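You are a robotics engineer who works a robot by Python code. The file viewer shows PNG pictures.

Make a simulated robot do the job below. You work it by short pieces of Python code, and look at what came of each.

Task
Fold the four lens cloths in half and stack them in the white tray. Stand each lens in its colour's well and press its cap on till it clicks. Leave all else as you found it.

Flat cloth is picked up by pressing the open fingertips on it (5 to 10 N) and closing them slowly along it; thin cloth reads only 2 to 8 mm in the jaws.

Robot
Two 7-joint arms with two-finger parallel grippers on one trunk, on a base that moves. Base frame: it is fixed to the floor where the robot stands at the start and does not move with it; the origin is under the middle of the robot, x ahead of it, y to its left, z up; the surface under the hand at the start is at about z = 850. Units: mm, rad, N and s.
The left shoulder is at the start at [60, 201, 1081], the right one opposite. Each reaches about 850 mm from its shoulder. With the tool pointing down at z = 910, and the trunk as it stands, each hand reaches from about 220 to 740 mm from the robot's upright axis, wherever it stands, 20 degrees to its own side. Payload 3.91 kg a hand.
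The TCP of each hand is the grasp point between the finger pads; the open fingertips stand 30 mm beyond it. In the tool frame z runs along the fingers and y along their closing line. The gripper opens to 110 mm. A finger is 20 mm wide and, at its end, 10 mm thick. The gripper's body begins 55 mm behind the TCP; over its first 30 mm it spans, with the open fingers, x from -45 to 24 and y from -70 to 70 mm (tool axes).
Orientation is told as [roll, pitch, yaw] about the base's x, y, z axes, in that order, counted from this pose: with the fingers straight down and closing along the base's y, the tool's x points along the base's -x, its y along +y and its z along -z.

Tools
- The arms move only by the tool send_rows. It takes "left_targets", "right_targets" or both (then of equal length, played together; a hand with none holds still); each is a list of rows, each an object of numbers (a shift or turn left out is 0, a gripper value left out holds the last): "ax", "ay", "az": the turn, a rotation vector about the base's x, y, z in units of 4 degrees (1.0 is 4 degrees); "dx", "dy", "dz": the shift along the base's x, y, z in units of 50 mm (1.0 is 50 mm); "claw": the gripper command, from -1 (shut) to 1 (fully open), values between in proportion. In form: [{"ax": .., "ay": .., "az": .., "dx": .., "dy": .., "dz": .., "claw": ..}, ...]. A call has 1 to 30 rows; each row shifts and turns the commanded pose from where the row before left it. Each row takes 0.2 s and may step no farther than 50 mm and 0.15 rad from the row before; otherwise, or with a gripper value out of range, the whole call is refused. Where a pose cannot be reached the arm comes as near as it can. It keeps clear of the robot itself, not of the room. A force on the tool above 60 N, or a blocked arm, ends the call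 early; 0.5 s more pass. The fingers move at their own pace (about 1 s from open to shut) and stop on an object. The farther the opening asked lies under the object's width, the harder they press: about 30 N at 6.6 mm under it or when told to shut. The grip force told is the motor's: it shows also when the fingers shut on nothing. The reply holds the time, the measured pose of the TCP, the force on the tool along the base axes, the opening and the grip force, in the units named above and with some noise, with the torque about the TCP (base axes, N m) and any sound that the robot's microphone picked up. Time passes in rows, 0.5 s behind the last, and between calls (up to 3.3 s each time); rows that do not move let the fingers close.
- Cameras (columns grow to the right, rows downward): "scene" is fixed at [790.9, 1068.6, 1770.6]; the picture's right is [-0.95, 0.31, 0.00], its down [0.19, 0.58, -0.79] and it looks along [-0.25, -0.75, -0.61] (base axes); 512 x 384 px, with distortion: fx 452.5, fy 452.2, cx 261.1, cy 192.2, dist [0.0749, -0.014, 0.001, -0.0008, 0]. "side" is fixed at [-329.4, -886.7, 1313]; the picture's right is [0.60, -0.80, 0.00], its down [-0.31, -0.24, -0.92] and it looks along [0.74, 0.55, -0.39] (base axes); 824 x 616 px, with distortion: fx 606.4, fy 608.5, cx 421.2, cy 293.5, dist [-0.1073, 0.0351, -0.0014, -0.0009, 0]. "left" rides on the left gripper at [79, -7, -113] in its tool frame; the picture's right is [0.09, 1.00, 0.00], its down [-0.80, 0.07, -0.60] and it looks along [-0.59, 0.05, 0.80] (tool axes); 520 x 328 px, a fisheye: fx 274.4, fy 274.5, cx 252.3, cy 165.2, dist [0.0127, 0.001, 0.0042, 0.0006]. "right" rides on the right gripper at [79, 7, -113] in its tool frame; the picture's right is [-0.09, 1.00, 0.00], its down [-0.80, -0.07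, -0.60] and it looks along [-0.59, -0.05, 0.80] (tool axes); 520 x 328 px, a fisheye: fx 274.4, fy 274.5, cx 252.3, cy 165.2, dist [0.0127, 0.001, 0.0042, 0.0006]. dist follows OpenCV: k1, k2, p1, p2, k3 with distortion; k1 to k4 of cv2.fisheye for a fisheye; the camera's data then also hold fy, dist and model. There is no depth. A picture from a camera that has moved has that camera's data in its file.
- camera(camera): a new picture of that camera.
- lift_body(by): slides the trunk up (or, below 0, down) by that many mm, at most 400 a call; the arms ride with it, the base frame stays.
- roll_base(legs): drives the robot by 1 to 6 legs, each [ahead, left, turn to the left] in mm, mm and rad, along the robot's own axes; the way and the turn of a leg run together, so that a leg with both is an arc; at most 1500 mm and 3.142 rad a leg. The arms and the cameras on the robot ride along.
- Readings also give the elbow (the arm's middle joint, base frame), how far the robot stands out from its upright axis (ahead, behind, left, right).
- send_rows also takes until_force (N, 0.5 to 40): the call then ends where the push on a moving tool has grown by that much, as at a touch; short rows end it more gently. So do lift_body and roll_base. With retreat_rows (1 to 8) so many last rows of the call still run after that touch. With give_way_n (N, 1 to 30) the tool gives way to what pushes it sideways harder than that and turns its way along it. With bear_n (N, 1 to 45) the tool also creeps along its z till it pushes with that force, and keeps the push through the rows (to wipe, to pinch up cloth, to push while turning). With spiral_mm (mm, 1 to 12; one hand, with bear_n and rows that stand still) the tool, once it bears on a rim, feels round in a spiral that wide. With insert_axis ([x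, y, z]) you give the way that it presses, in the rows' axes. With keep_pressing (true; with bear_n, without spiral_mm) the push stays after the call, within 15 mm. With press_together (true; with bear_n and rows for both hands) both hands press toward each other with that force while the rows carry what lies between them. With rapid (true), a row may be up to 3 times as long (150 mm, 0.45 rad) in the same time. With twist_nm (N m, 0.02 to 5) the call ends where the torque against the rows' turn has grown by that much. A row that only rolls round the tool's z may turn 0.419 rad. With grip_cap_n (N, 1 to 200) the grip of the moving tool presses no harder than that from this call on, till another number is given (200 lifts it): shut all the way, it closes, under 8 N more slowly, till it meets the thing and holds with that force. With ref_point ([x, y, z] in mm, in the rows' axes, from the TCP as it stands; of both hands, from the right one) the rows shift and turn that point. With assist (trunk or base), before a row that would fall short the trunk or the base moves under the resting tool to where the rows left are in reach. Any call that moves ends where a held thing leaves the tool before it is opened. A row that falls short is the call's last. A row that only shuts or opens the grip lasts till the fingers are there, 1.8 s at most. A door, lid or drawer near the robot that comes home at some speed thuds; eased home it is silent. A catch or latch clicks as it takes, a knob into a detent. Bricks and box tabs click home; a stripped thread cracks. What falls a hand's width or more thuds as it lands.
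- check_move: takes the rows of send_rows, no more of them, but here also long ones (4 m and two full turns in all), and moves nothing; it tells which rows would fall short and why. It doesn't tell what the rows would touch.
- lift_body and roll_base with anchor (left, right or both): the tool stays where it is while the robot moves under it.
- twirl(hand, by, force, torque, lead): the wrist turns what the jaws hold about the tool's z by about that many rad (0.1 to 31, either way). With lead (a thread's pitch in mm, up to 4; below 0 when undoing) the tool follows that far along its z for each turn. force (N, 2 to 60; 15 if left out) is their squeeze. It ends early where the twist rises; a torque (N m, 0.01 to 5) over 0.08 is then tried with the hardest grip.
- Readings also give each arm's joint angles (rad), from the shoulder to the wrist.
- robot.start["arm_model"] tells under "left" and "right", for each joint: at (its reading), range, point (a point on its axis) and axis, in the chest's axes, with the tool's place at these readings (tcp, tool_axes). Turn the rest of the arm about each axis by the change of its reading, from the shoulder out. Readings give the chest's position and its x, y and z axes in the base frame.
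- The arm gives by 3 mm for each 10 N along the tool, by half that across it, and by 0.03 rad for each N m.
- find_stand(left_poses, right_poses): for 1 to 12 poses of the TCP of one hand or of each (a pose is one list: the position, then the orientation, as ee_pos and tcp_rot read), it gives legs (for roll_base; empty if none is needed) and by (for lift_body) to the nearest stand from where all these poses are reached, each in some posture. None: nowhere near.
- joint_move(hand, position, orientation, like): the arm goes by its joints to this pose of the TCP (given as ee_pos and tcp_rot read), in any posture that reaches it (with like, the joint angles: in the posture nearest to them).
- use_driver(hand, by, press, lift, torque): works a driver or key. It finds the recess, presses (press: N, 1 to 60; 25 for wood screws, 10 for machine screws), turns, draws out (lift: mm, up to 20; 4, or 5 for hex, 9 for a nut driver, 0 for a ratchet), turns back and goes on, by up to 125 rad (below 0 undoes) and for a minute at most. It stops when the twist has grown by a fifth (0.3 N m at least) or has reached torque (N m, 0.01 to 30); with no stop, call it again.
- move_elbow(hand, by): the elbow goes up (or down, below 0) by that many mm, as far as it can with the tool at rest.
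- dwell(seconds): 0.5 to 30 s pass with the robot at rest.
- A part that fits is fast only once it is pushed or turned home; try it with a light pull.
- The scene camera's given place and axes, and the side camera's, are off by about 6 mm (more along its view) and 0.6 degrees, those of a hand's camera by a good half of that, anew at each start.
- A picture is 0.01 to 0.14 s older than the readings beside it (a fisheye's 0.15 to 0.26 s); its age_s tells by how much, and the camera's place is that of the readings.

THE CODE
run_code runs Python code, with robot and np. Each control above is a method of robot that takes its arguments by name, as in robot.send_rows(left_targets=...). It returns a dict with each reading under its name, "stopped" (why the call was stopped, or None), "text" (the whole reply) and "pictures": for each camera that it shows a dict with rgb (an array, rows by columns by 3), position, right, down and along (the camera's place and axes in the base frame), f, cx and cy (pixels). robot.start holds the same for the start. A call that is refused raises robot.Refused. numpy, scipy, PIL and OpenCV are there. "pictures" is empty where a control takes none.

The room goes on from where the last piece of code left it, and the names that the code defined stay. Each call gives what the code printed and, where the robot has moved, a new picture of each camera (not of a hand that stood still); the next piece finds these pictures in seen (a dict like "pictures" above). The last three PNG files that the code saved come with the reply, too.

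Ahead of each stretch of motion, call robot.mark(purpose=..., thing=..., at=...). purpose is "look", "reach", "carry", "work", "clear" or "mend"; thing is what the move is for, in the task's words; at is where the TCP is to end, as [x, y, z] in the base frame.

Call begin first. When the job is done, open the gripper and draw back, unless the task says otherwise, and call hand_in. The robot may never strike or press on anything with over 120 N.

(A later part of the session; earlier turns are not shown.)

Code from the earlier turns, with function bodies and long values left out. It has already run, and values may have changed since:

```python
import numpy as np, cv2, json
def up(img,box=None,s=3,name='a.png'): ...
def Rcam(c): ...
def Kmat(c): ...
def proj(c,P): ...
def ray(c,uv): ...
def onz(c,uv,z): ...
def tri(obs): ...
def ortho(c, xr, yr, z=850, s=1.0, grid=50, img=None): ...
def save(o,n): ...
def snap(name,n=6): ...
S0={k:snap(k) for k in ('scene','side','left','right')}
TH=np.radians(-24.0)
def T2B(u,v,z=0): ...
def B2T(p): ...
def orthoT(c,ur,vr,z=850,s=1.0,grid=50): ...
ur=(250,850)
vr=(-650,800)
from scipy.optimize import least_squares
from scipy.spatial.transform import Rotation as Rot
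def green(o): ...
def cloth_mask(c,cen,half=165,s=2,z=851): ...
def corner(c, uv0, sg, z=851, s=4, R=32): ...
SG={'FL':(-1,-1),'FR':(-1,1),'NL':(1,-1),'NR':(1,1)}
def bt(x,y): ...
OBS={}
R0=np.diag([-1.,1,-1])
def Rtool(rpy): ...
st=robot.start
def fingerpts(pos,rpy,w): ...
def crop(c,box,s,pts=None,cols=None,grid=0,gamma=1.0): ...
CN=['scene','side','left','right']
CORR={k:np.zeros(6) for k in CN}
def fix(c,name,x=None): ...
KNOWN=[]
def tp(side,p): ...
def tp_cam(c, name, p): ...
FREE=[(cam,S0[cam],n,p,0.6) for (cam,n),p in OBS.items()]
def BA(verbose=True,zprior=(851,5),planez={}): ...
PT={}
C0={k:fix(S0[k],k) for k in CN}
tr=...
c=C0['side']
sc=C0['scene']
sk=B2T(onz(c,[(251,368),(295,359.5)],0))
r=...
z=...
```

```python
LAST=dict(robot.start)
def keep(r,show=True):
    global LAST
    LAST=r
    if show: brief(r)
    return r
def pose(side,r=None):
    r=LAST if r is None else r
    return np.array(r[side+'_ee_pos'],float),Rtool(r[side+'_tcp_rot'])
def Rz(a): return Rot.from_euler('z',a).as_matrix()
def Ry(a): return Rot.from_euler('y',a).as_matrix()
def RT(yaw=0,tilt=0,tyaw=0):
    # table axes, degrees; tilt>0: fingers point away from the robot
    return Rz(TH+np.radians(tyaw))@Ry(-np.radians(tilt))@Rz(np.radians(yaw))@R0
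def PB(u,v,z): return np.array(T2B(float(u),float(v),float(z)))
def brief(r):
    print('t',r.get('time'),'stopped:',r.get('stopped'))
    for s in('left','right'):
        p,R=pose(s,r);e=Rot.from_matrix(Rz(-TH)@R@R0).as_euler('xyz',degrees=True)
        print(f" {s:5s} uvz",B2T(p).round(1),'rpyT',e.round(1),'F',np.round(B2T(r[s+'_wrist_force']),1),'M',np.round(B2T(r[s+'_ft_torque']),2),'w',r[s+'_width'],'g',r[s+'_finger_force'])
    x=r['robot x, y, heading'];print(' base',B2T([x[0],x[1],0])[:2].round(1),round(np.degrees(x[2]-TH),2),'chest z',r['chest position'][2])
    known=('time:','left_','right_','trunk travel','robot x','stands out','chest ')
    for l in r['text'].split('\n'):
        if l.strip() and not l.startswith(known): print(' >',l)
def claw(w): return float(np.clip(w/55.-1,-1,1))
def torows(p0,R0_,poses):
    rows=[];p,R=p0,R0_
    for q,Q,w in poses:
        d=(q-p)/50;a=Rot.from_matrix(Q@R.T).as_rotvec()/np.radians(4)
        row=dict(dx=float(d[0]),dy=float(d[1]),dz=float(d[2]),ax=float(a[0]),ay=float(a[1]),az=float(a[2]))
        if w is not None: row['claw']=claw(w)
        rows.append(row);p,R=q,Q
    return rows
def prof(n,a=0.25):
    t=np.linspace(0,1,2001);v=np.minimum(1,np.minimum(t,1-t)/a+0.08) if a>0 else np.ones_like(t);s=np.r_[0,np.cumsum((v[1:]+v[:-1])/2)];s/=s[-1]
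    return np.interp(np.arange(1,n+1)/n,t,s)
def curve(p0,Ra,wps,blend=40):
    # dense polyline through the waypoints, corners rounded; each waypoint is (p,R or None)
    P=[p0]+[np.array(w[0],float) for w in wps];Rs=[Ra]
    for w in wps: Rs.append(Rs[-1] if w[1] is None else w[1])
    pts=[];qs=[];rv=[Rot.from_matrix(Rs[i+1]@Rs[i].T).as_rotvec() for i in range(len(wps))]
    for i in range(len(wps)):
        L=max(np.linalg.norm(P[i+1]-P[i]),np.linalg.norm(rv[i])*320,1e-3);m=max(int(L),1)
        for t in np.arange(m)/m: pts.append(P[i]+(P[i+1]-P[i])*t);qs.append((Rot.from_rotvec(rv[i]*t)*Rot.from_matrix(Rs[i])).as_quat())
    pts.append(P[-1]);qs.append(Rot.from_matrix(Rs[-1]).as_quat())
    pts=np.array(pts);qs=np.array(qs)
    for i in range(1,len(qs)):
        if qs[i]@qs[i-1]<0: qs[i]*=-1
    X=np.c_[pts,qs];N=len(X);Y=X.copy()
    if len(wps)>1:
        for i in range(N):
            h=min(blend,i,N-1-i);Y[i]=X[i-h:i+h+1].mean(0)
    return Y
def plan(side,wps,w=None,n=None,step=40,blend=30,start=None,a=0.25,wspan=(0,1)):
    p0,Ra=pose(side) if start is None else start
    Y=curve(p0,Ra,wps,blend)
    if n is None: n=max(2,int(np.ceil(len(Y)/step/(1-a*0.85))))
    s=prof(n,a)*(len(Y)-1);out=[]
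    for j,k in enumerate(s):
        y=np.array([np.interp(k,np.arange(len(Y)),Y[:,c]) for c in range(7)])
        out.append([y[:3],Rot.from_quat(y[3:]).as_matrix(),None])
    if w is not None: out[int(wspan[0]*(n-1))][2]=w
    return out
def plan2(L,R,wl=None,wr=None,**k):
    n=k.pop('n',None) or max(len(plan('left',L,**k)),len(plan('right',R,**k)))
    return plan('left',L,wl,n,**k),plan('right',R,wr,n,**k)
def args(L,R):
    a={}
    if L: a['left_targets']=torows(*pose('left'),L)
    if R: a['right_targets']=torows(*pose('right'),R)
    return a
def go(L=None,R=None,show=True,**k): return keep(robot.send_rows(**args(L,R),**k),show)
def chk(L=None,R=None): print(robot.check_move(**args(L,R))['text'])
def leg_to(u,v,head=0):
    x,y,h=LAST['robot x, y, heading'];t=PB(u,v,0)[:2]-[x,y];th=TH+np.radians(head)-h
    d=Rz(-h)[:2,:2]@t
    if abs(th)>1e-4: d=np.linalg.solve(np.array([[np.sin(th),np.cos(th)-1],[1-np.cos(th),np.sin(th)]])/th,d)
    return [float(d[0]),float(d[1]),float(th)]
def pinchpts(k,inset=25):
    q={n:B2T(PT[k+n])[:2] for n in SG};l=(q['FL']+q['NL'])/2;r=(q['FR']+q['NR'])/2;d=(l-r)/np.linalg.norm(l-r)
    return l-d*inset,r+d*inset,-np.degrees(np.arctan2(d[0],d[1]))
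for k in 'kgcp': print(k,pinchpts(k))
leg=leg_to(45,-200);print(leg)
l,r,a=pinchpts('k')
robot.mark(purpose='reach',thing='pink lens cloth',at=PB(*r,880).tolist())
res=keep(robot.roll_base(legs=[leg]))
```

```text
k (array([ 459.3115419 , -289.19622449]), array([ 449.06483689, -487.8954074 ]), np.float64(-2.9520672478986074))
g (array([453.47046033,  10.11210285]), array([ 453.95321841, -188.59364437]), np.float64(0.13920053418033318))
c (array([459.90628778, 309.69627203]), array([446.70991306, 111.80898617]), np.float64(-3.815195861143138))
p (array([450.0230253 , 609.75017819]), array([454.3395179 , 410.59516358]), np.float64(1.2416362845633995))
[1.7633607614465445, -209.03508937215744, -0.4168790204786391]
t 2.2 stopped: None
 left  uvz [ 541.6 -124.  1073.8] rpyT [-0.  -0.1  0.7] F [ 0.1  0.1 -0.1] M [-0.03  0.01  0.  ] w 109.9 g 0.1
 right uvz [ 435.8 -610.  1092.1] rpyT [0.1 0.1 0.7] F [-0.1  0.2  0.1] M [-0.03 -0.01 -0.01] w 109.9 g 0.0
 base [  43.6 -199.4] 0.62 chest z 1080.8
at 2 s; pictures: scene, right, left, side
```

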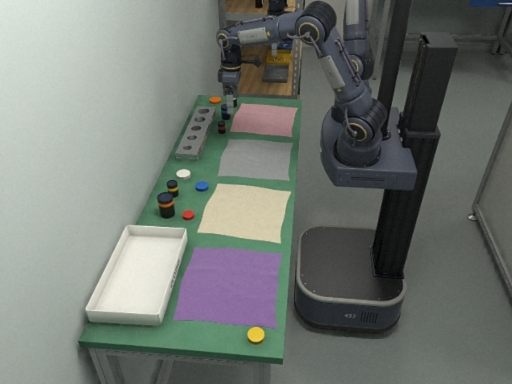

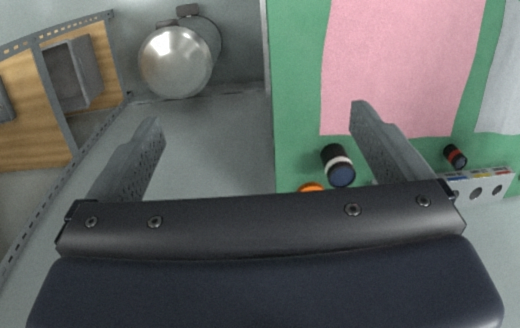

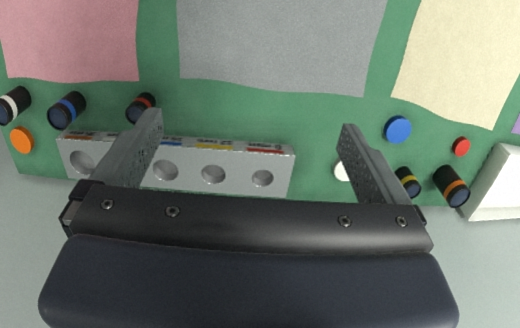

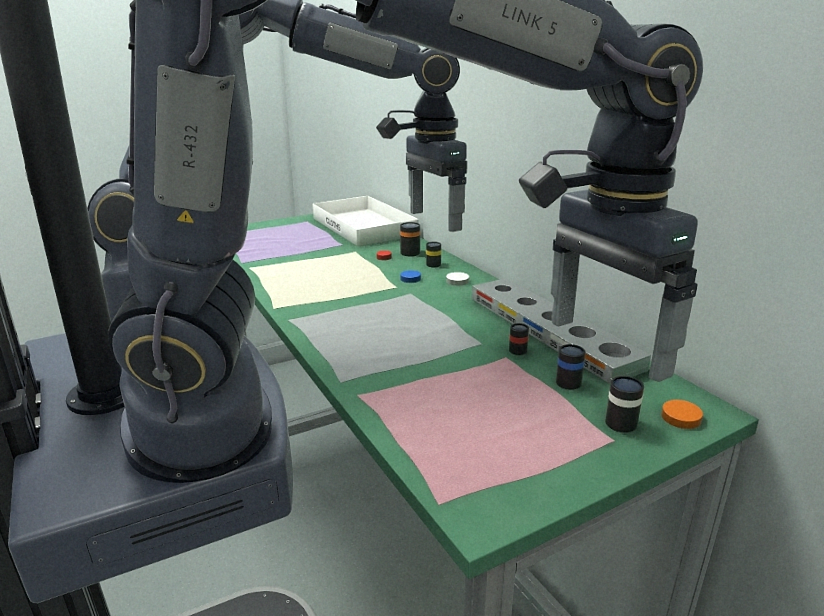

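```python
S1={k:snap(k) for k in CN}
def addcorners(S,cam,names,tol=3.0,sig=0.6):
    c=fix(S,cam)
    for n in names:
        p=proj(c,PT[n])[0]
        if not(6<p[0]<c['rgb'].shape[1]-6 and 6<p[1]<c['rgb'].shape[0]-6): continue
        try: t,q=corner(c,B2T(PT[n])[:2],SG[n[1:]],z=850)
        except Exception as e: continue
        e=t-B2T(PT[n])[:2]
        ok=np.linalg.norm(e)<tol;print(cam,n,e.round(1),ok)
        if ok: FREE.append((cam,S,n,q,sig))
ALLC=[k+n for k in 'pcgk' for n in SG]
addcorners(S1['left'],'left',ALLC,5);addcorners(S1['right'],'right',ALLC,5);addcorners(S1['scene'],'scene',['gFR','kFR'],6)
for cam in('left','right'):
    print(cam,(S1[cam]['position']-pose(cam)[0])@pose(cam)[1],(S0[cam]['position']-pose(cam,st)[0])@pose(cam,st)[1])
z,r_=BA()
for n in sorted(PT): print(n,B2T(PT[n]).round(1))
l,r,a=pinchpts('k')
L,R=plan2([(PB(*l,930),RT(-90+a)),(PB(*l,892),None)],[(PB(*r,930),RT(90+a)),(PB(*r,892),None)],46,46)
print(len(L));chk(L,R)
```

```text
left cFL [-0.7 -0.5] True
left cFR [-0.9 -0.6] True
left gFL [-0.4 -0.6] True
left gFR [-0.6  0.5] True
left kFL [-0.5 -1.2] True
left kFR [ 1.8 -5.3] False
right gFR [-1.5 -0.1] True
right kFL [-1.2 -2.3] True
right kFR [ 0.1 -1.6] True
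scene gFR [-1.4  2. ] True
scene kFR [ 0.7 -8.2] False
left [  79.12120368   -5.89225886 -114.15847062] [  78.66068458   -5.98589213 -114.04580569]
right [  80.23405544    7.22774082 -113.52553065] [  80.12704005    7.92686439 -113.42434604]
scene [0.14 0.28 0.05] [-2.5  0.   5.7]
side [-0.29 -0.21 -0.31] [-5.1 -1.5 -8.5]
left [-0.05 -0.19 -0.01] [-1.4  0.5 -1.4]
right [ 0.14 -0.02 -0.28] [-2.2  3.8  9.7]
z 849.3981401040661 rms 0.43067272236246085
cFL [587.9 324.8 849.4]
cFR [570.8  76.2 849.4]
cNL [335.8 345.2 849.4]
cNR [319.   98.3 849.4]
gFL [580.   34.4 849.4]
gFR [ 579.9 -214.5  849.4]
gNL [326.6  36.3 849.4]
gNR [ 327.1 -212.4  849.4]
kFL [ 586.2 -272.6  849.3]
kFR [ 573.5 -520.9  849.4]
kNL [ 334.  -256.7  849.4]
kNR [ 320.8 -506.5  849.4]
pFL [576.6 636.2 849.4]
pFR [581.2 386.7 849.5]
pNL [323.5 634.8 849.4]
pNR [329.3 385.3 849.4]
18
every row is in reach
at 2 s; pictures: scene, side
```

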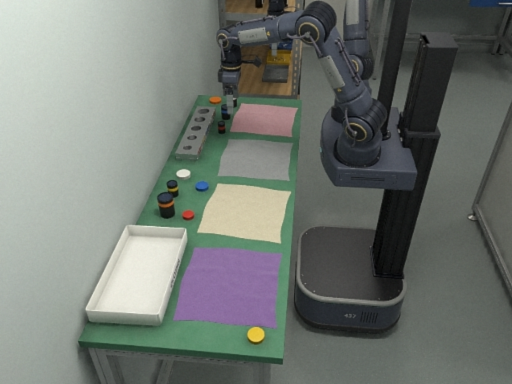

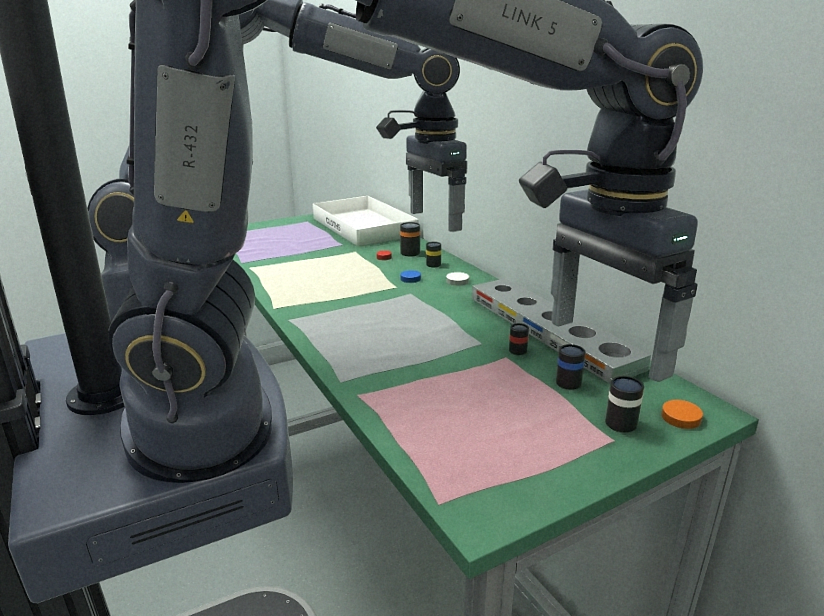

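```python
robot.mark(purpose='reach',thing='pink lens cloth',at=PB(*r,879).tolist())
L,R=plan2([(PB(*l,930),RT(-90+a)),(PB(*l,887),None)],[(PB(*r,930),RT(90+a)),(PB(*r,887),None)],46,46)
res=go(L,R)
print(res['text'])
```

```text
t 6.9 stopped: None
 left  uvz [ 458.1 -289.3  887.5] rpyT [ -0.1   0.  -93. ] F [0.8 0.  0. ] M [-0.01  0.1   0.  ] w 45.9 g 0.1
 right uvz [ 447.7 -487.6  888.6] rpyT [ 0.  -0.3 87.1] F [-2.  -1.1  0.2] M [ 0.14 -0.28  0.01] w 46.2 g 0.1
 base [  43.6 -199.2] 0.62 chest z 1080.8
 > left joints allow a turn about the tool's z of: [2.793, -4.712]
 > right joints allow a turn about the tool's z of: [5.585, -2.094]
time: 6.9
left_ee_pos: [300.8, -450.6, 887.5]
left_tcp_rot: [-0.002, 0.0, -2.042]
left_wrist_force: [0.7, -0.3, 0.0]
left_ft_torque: [0.03, 0.1, 0.0]
left_width: 45.9
left_finger_force: 0.1
left_joint angles: [-0.532, 1.033, 0.216, 1.578, -0.614, 0.873, -0.492]
left_elbow: [295.0, -210.0, 1294.0]
right_ee_pos: [210.7, -627.5, 888.6]
right_tcp_rot: [0.0, -0.005, 1.101]
right_wrist_force: [-2.3, -0.2, 0.2]
right_ft_torque: [0.02, -0.31, 0.01]
right_width: 46.2
right_finger_force: 0.1
right_joint angles: [0.438, 0.51, 0.243, 2.012, -0.754, 0.695, -1.133]
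right_elbow: [8.0, -621.0, 1334.0]
left joints allow a turn about the tool's z of: [2.793, -4.712]
right joints allow a turn about the tool's z of: [5.585, -2.094]
trunk travel left (down, up): [-525.0, 65.0]
robot x, y, heading: [-41.2, -199.7, -0.408]
stands out: [470.0, 290.0, 300.0, 440.0]
chest position: [-37.2, -201.7, 1080.8]
chest axes: [[0.919, -0.3943, -0.002], [0.3943, 0.919, 0.0011], [0.0014, -0.0018, 1.0]]
at 7 s; pictures: scene, right, left, side
```

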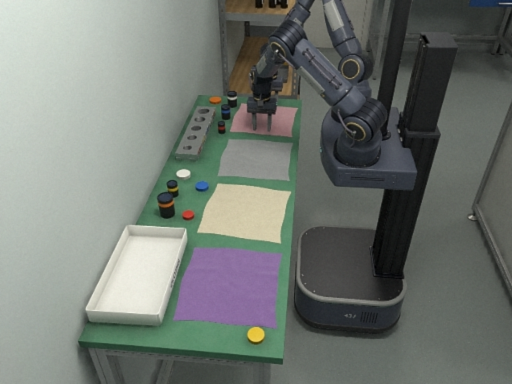

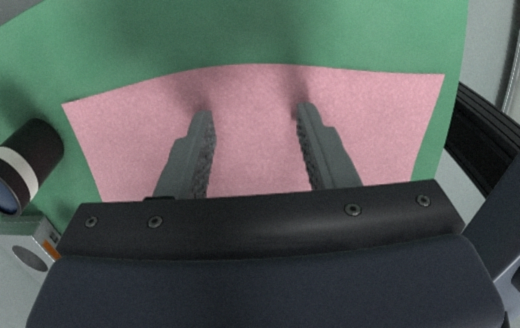

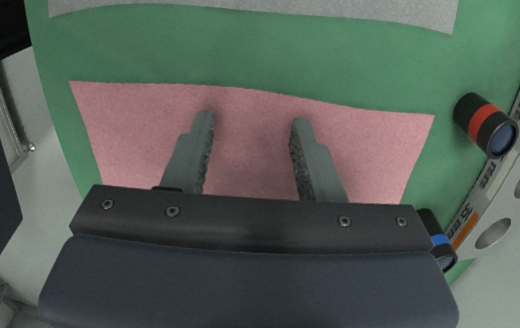

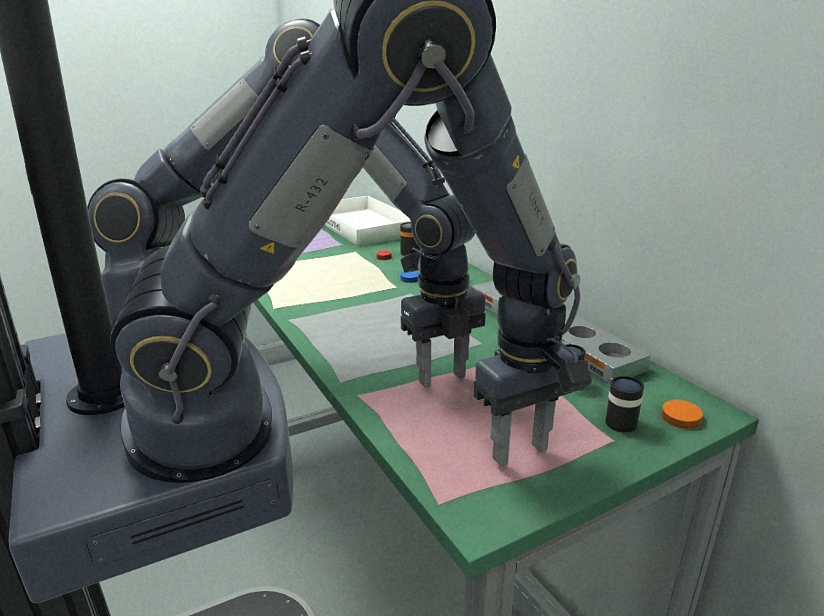

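```python
S2={k:snap(k) for k in ('left','right','side')}
addcorners(S2['left'],'left',['kFL','kNL','gFR','gNR'],6,1.0);addcorners(S2['right'],'right',['kFR','kNR'],6,1.0)
z,r_=BA()
for n in sorted(PT):
    if n[0]=='k': print(n,B2T(PT[n]).round(1))
print(pinchpts('k'))
save(np.hstack([orthoT(fix(S2['left'],'left'),(290,640),(-360,-180),849.5,3),orthoT(fix(S2['right'],'right'),(290,640),(-600,-420),849.5,3)]),'a.png')
```

```text
left kFL [-1.5  0.1] True
left kNL [-0.5 -0.7] True
left gFR [53. 40.] False
left gNR [-46.8 -20.1] False
right kFR [-0.9  3. ] True
right kNR [1.  3.6] True
scene [0.09 0.27 0.11] [-2.4  0.5  9.3]
side [-0.27 -0.08 -0.4 ] [-3.4 -2.5 -4.2]
left [-0.12 -0.2  -0.02] [-1.3  0.8 -1.9]
right [ 0.11 -0.13 -0.32] [-2.5  3.6  9.4]
z 850.4491115176971 rms 0.4947100621237751
kFL [ 585.1 -272.2  850.4]
kFR [ 572.4 -519.   850.5]
kNL [ 333.9 -256.8  850.5]
kNR [ 321.8 -503.9  850.4]
(array([ 458.27773636, -289.46323373]), array([ 448.36400954, -486.51020701]), np.float64(-2.880207503168314))
at 7 s; pictures: a.png
```

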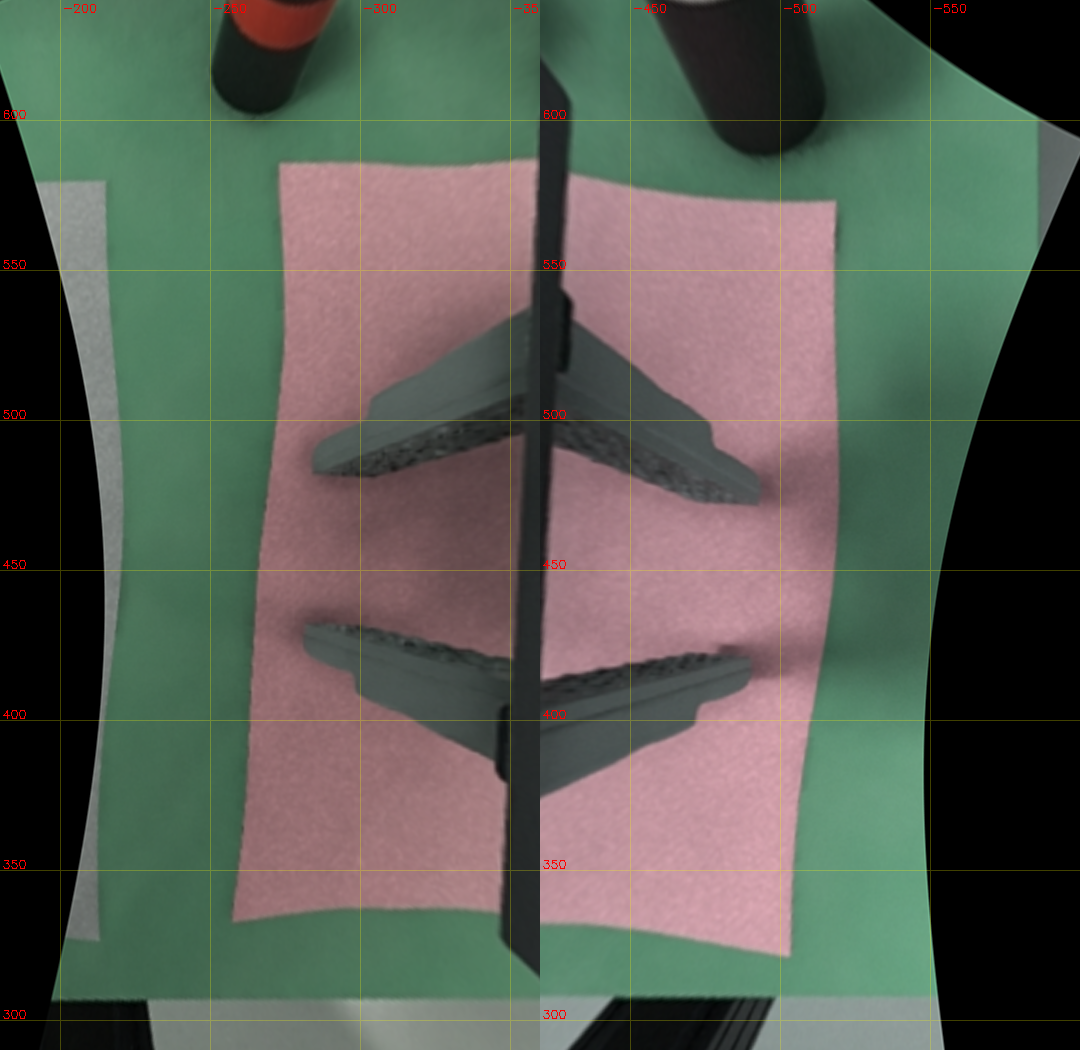

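```python
robot.mark(purpose='work',thing='pink lens cloth',at=PB(*r,879).tolist())
def zrows(side,zt,n=2,still=5):
    dz=(zt-pose(side)[0][2])/n/50
    return [dict(dz=float(dz)) for i in range(n)]+[dict(dz=0.0) for i in range(still)]
res=keep(robot.send_rows(left_targets=zrows('left',882),right_targets=zrows('right',882),bear_n=7,keep_pressing=True))
```

```text
t 8.5 stopped: None
 left  uvz [ 457.7 -289.2  881.7] rpyT [  0.    0.1 -93. ] F [ 0.2 -0.   3.9] M [-0.01  0.06  0.01] w 45.9 g 0.0
 right uvz [ 447.3 -487.5  881.1] rpyT [ 0.  -0.2 87.1] F [-2.3 -1.5  7.2] M [ 0.07 -0.21 -0.01] w 46.2 g 0.0
 base [  43.6 -199.2] 0.62 chest z 1080.7
 > left joints allow a turn about the tool's z of: [2.793, -4.712]
 > right joints allow a turn about the tool's z of: [5.585, -2.094]
at 9 s; pictures: scene, right, left, side
```

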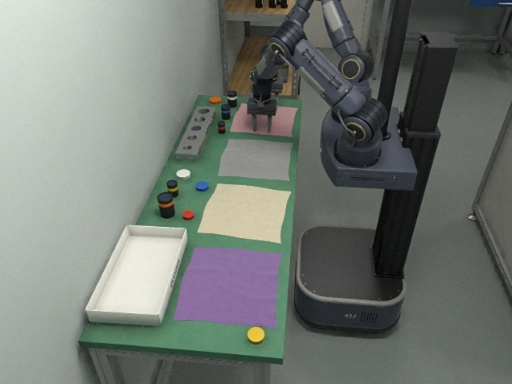

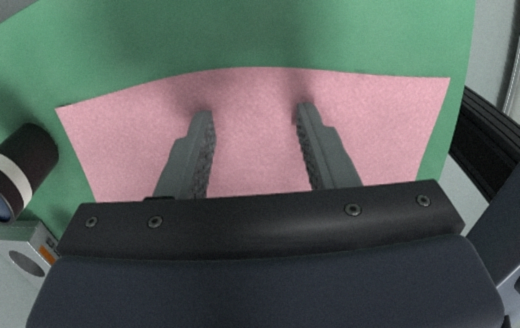

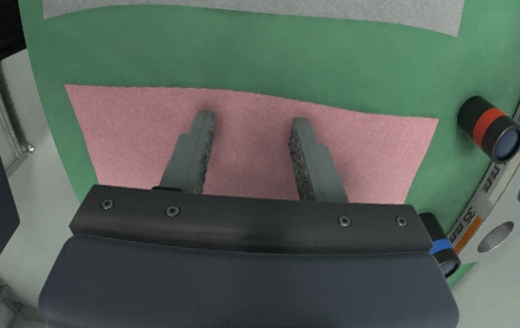

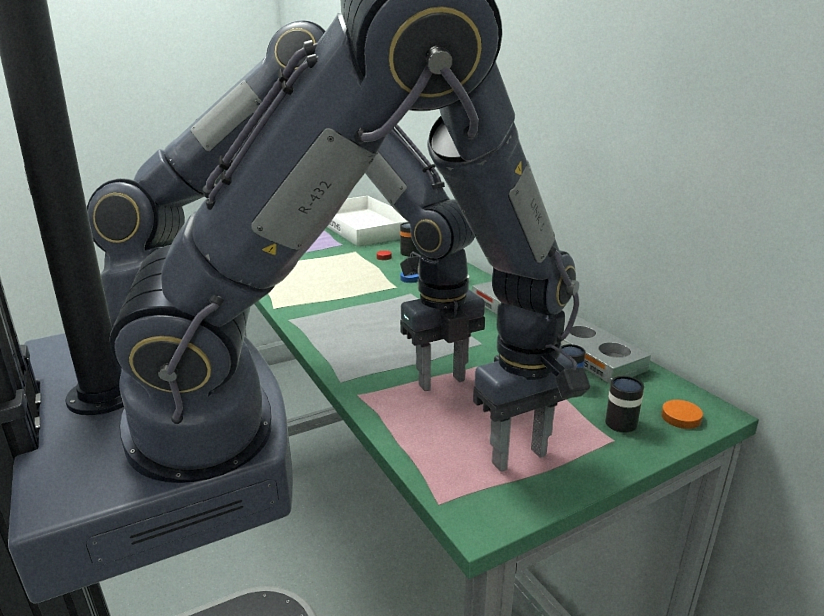

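```python
def closerows(w0=46,n=10,pre=3,post=3):
    return [dict(dz=0.0) for i in range(pre)]+[dict(claw=claw(w)) for w in np.linspace(w0,0,n+1)[1:]]+[dict(claw=-1.0) for i in range(post)]
res=keep(robot.send_rows(left_targets=closerows(),right_targets=closerows(),bear_n=7))
def views(n='a.png',s=2.0):
    save(np.vstack([cv2.resize(robot.camera(camera=k)['pictures'][k]['rgb'],None,fx=s,fy=s,interpolation=cv2.INTER_CUBIC) for k in('left','right')]),n)
views()
save(crop(snap('side',3),(330,300,680,520),4),'b.png')
```

```text
t 13.7 stopped: stopped in row 12 (right hand): the held thing left the tool; the commanded pose is now the measured one
 left  uvz [ 457.6 -289.7  881.9] rpyT [ -0.3   0.3 -93. ] F [ 0.1 -0.4  1.3] M [0.03 0.1  0.  ] w 17.8 g 0.1
 right uvz [ 447.6 -487.1  881.4] rpyT [ 0.2 -0.3 87.3] F [-1.5 -1.1  0.4] M [ 0.16 -0.2   0.  ] w 5.1 g 0.1
 base [  43.6 -199.3] 0.62 chest z 1080.6
 > left joints allow a turn about the tool's z of: [2.793, -4.712]
 > right joints allow a turn about the tool's z of: [5.585, -2.094]
 > stopped in row 12 (right hand): the held thing left the tool; the commanded pose is now the measured one
at 14 s; pictures: scene, right, left, side, a.png, b.png
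```

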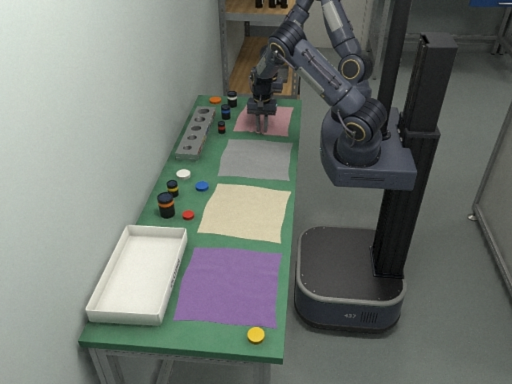

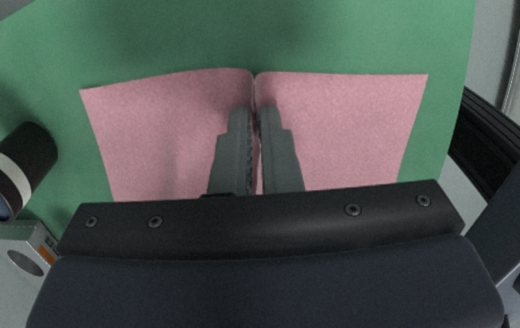

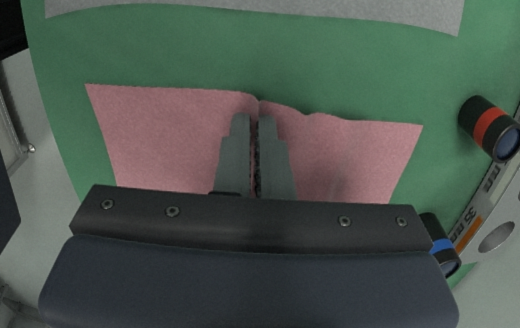

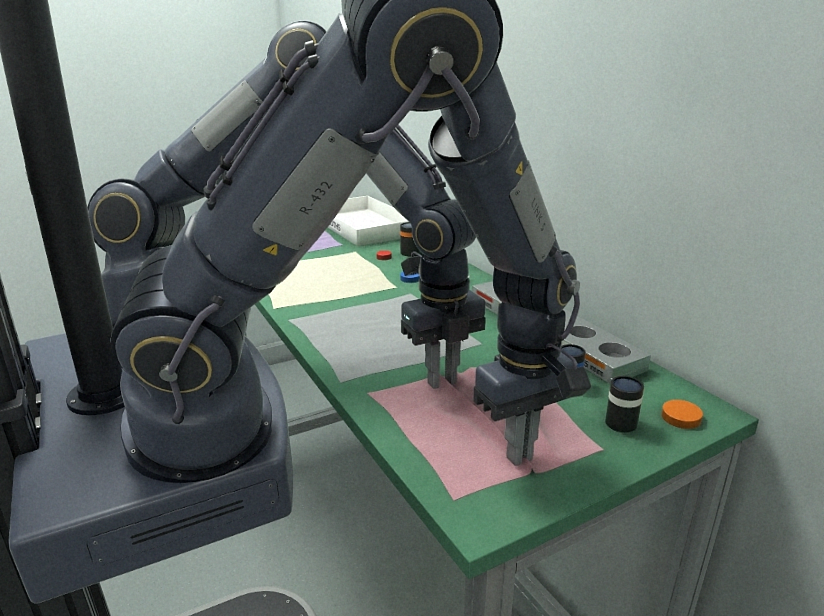

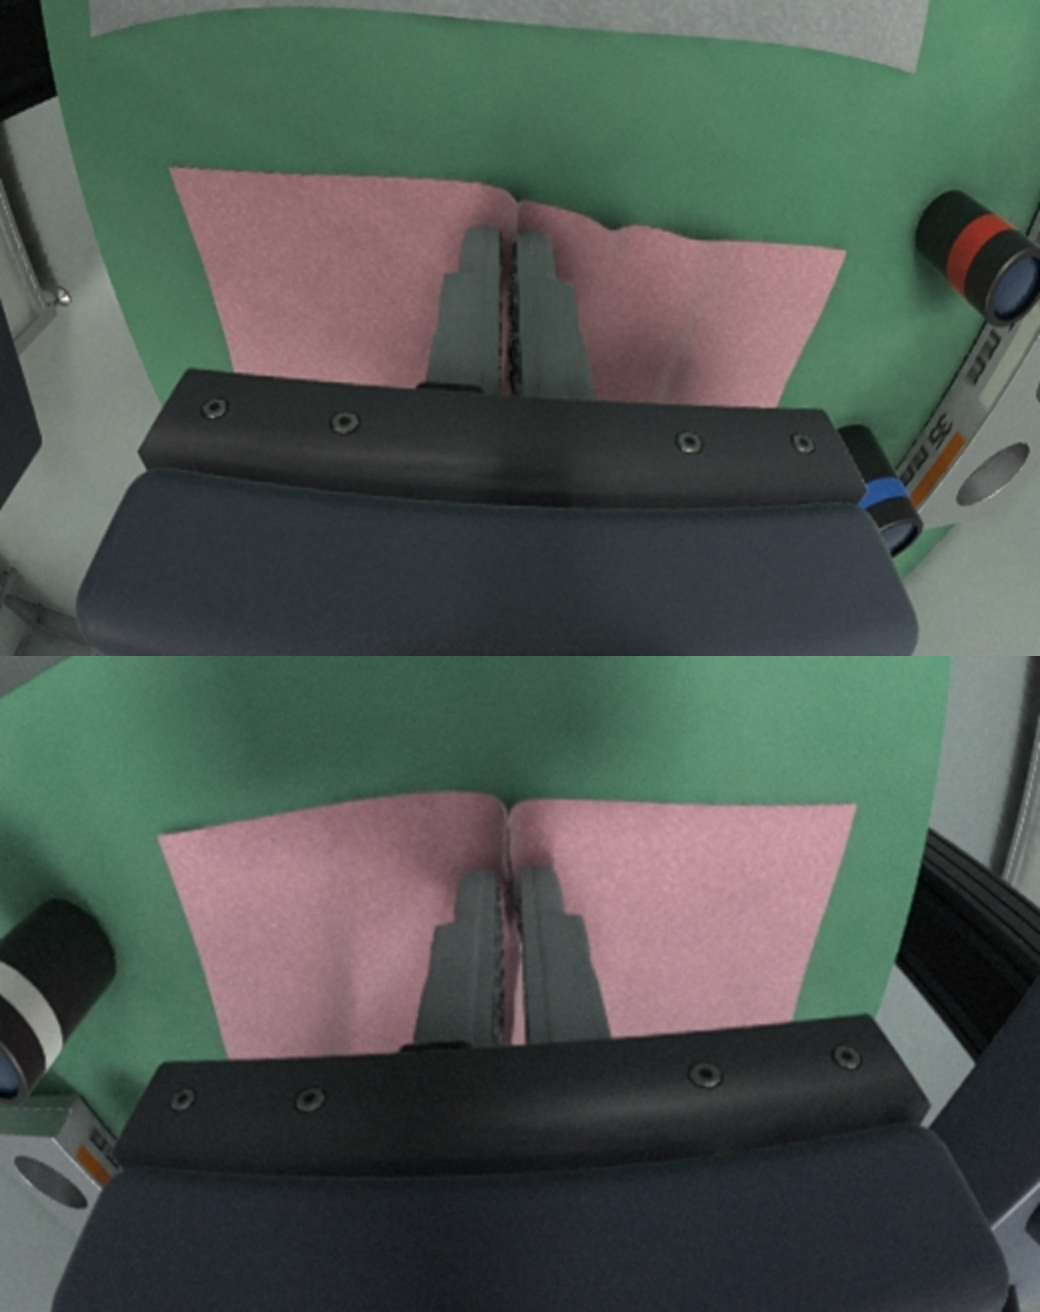

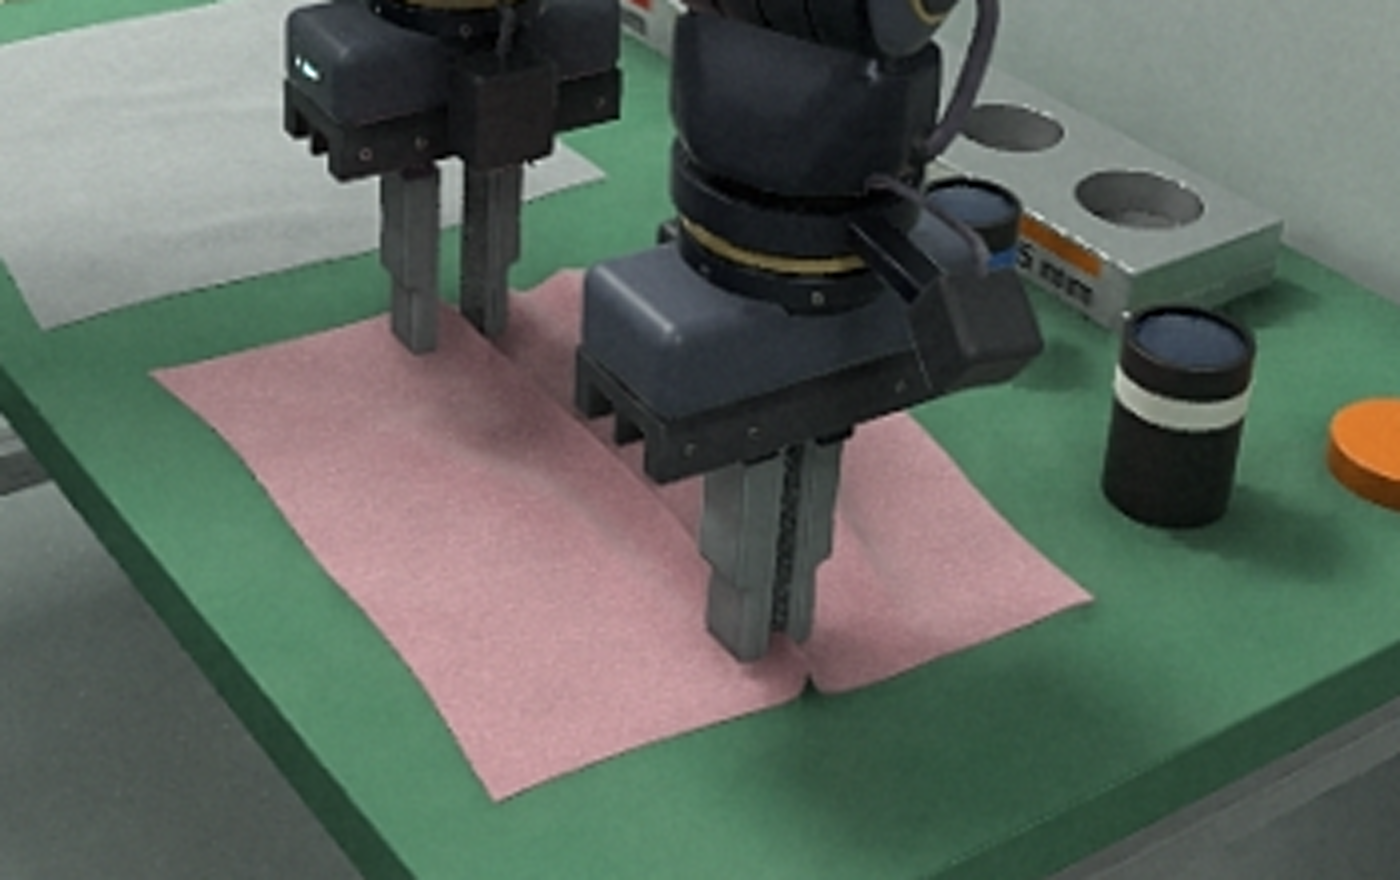

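```python
rows=[dict(claw=-1.0) for i in range(3)]
res=keep(robot.send_rows(left_targets=rows,right_targets=rows))
views()
save(crop(snap('side',3),(330,300,680,520),4),'b.png')
```

```text
t 15.1 stopped: None
 left  uvz [ 457.3 -289.4  881.8] rpyT [  0.3   0.  -93. ] F [ 1.3 -0.3  1.8] M [0.01 0.09 0.  ] w 1.9 g 30.1
 right uvz [ 448.2 -486.9  881.2] rpyT [ 0.3 -0.3 87.3] F [-3.  -1.   2.4] M [ 0.11 -0.26  0.  ] w 1.9 g 29.5
 base [  43.6 -199.2] 0.62 chest z 1080.8
 > left joints allow a turn about the tool's z of: [2.793, -4.712]
 > right joints allow a turn about the tool's z of: [5.585, -2.094]
at 15 s; pictures: scene, right, left, side, a.png, b.png
```

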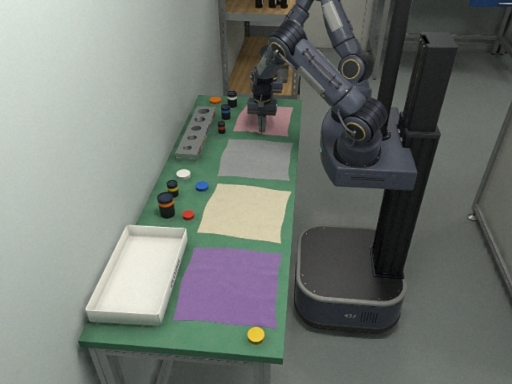

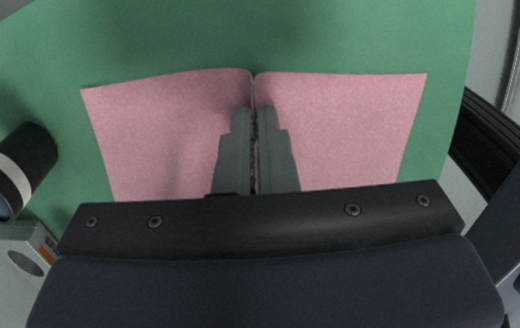

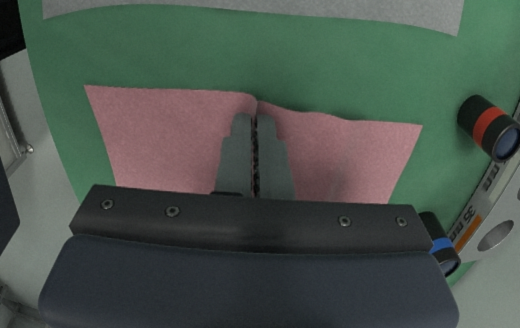

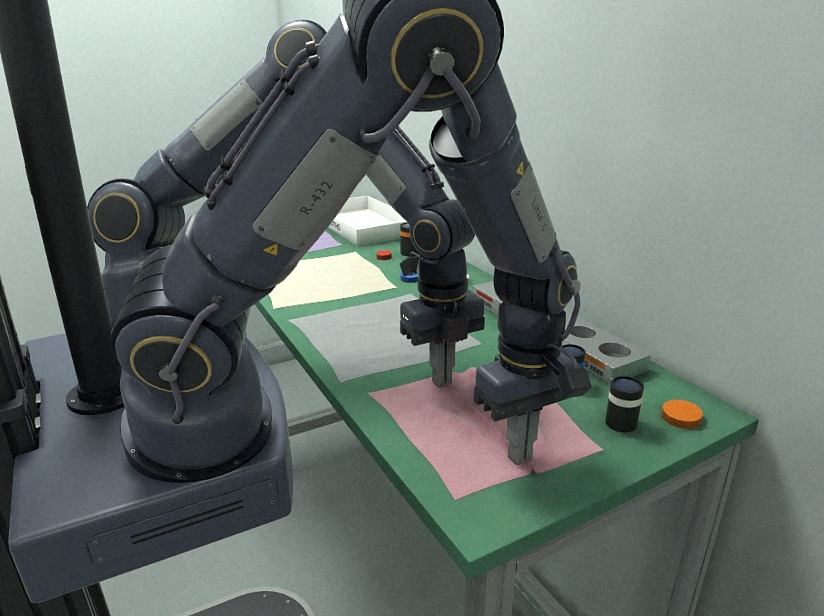

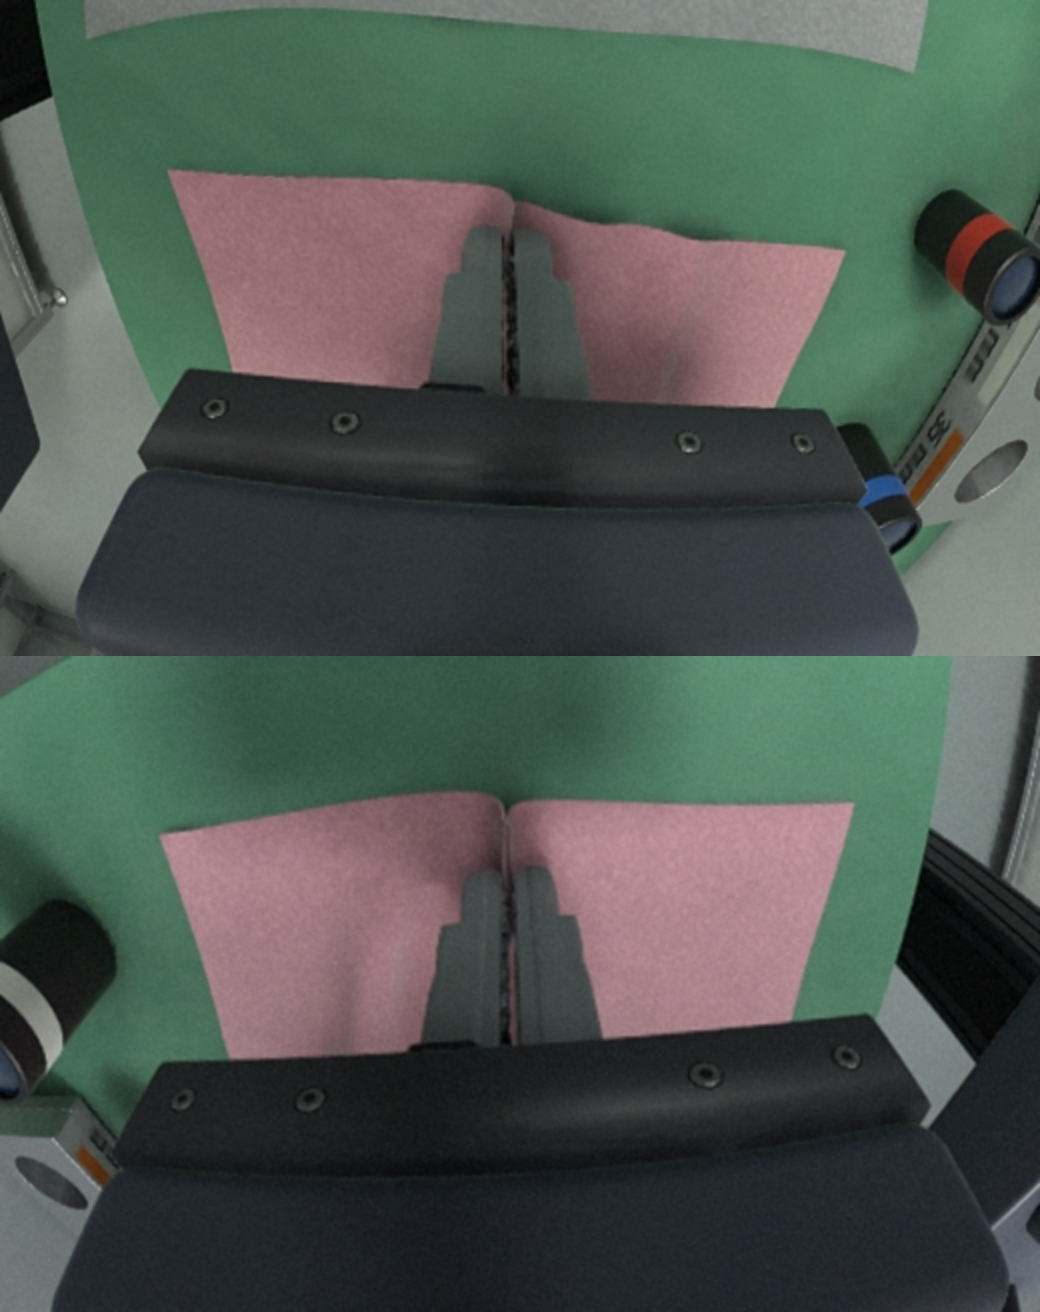

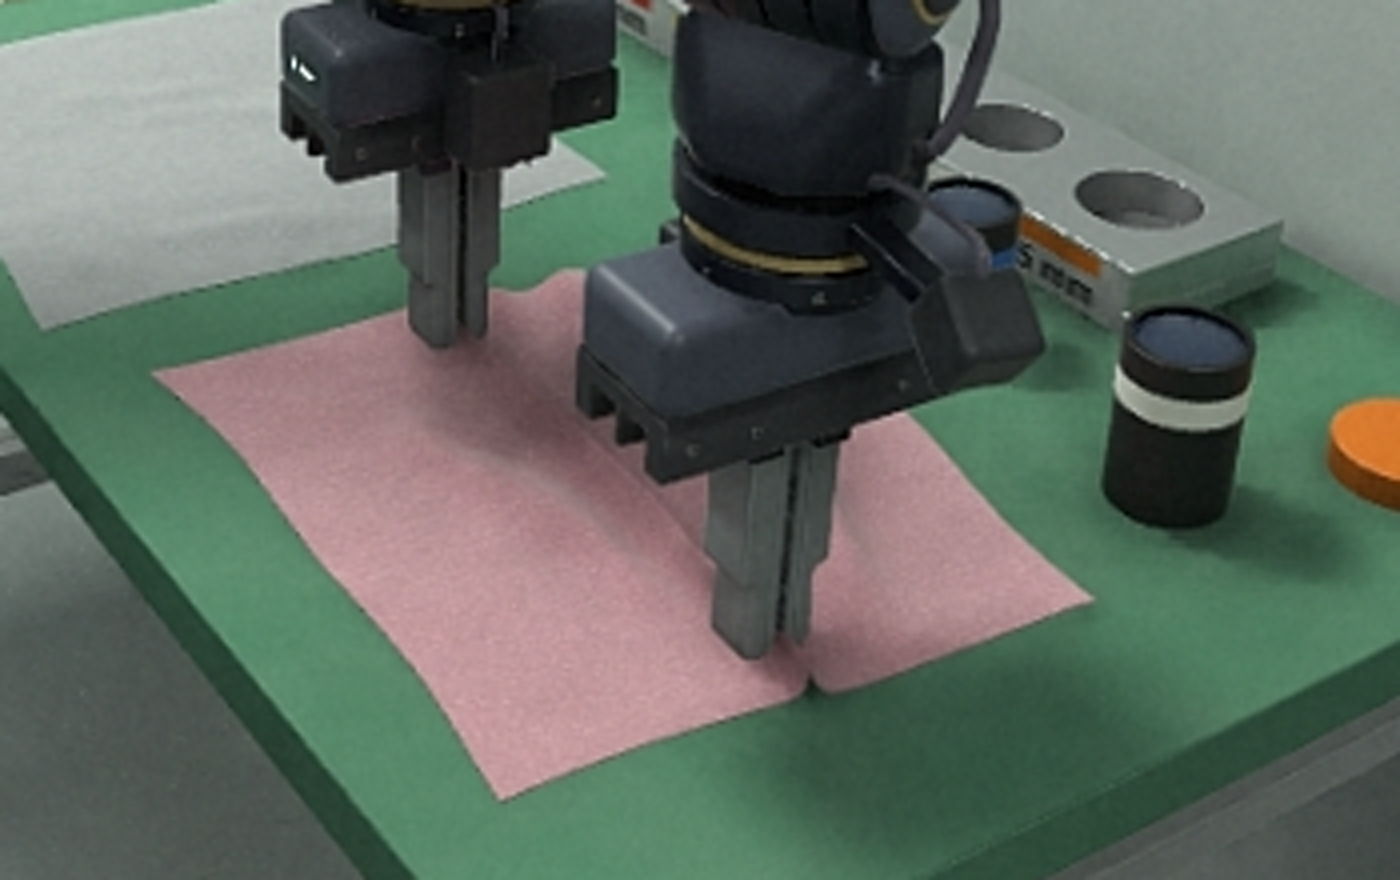

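```python
def span(): return np.linalg.norm(pose('left')[0]-pose('right')[0])
def pairpose(u,v,ztip,a,tilt,h):
    # (u,v,ztip): middle between the two hands' fingertips
    out=[]
    for sg,yaw in((1,-90),(-1,90)):
        R=RT(yaw,tilt,a);tip=PB(u,v,ztip)+Rz(TH+np.radians(a))@np.array([0,sg*h,0])
        out.append((tip-30*R[:,2],R))
    return out
def pairplan(wps,h,**k):
    Q=[pairpose(*w,h) for w in wps]
    return plan2([q[0] for q in Q],[q[1] for q in Q],**k)
H=span()/2;print(H)
mid=B2T((pose('left')[0]+pose('right')[0])/2);print(mid)
L,R=pairplan([(mid[0],mid[1],950,a,0),(mid[0],mid[1]+10,1025,1.4,0)],H,step=22)
robot.mark(purpose='work',thing='pink lens cloth',at=R[-1][0].tolist())
res=go(L,R)
views()
save(crop(snap('side',3),(330,200,680,500),4),'b.png')
```

```text
98.85714440545006
[ 452.76861725 -388.14971884  881.5       ]
t 17.7 stopped: None
 left  uvz [ 450.3 -279.7 1055. ] rpyT [ -0.3   0.2 -88.6] F [ 0.7 -0.1 -0.1] M [-0.    0.1  -0.02] w 1.9 g 29.7
 right uvz [ 455.2 -477.3 1055. ] rpyT [-0.1 -0.1 91.3] F [-1.9 -0.9  0.1] M [ 0.15 -0.25 -0.01] w 1.9 g 30.2
 base [  43.6 -199.2] 0.62 chest z 1080.8
 > left joints allow a turn about the tool's z of: [2.793, -4.538]
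 > right joints allow a turn about the tool's z of: [4.538, -1.745]
at 19 s; pictures: scene, right, left, side, a.png, b.png
```

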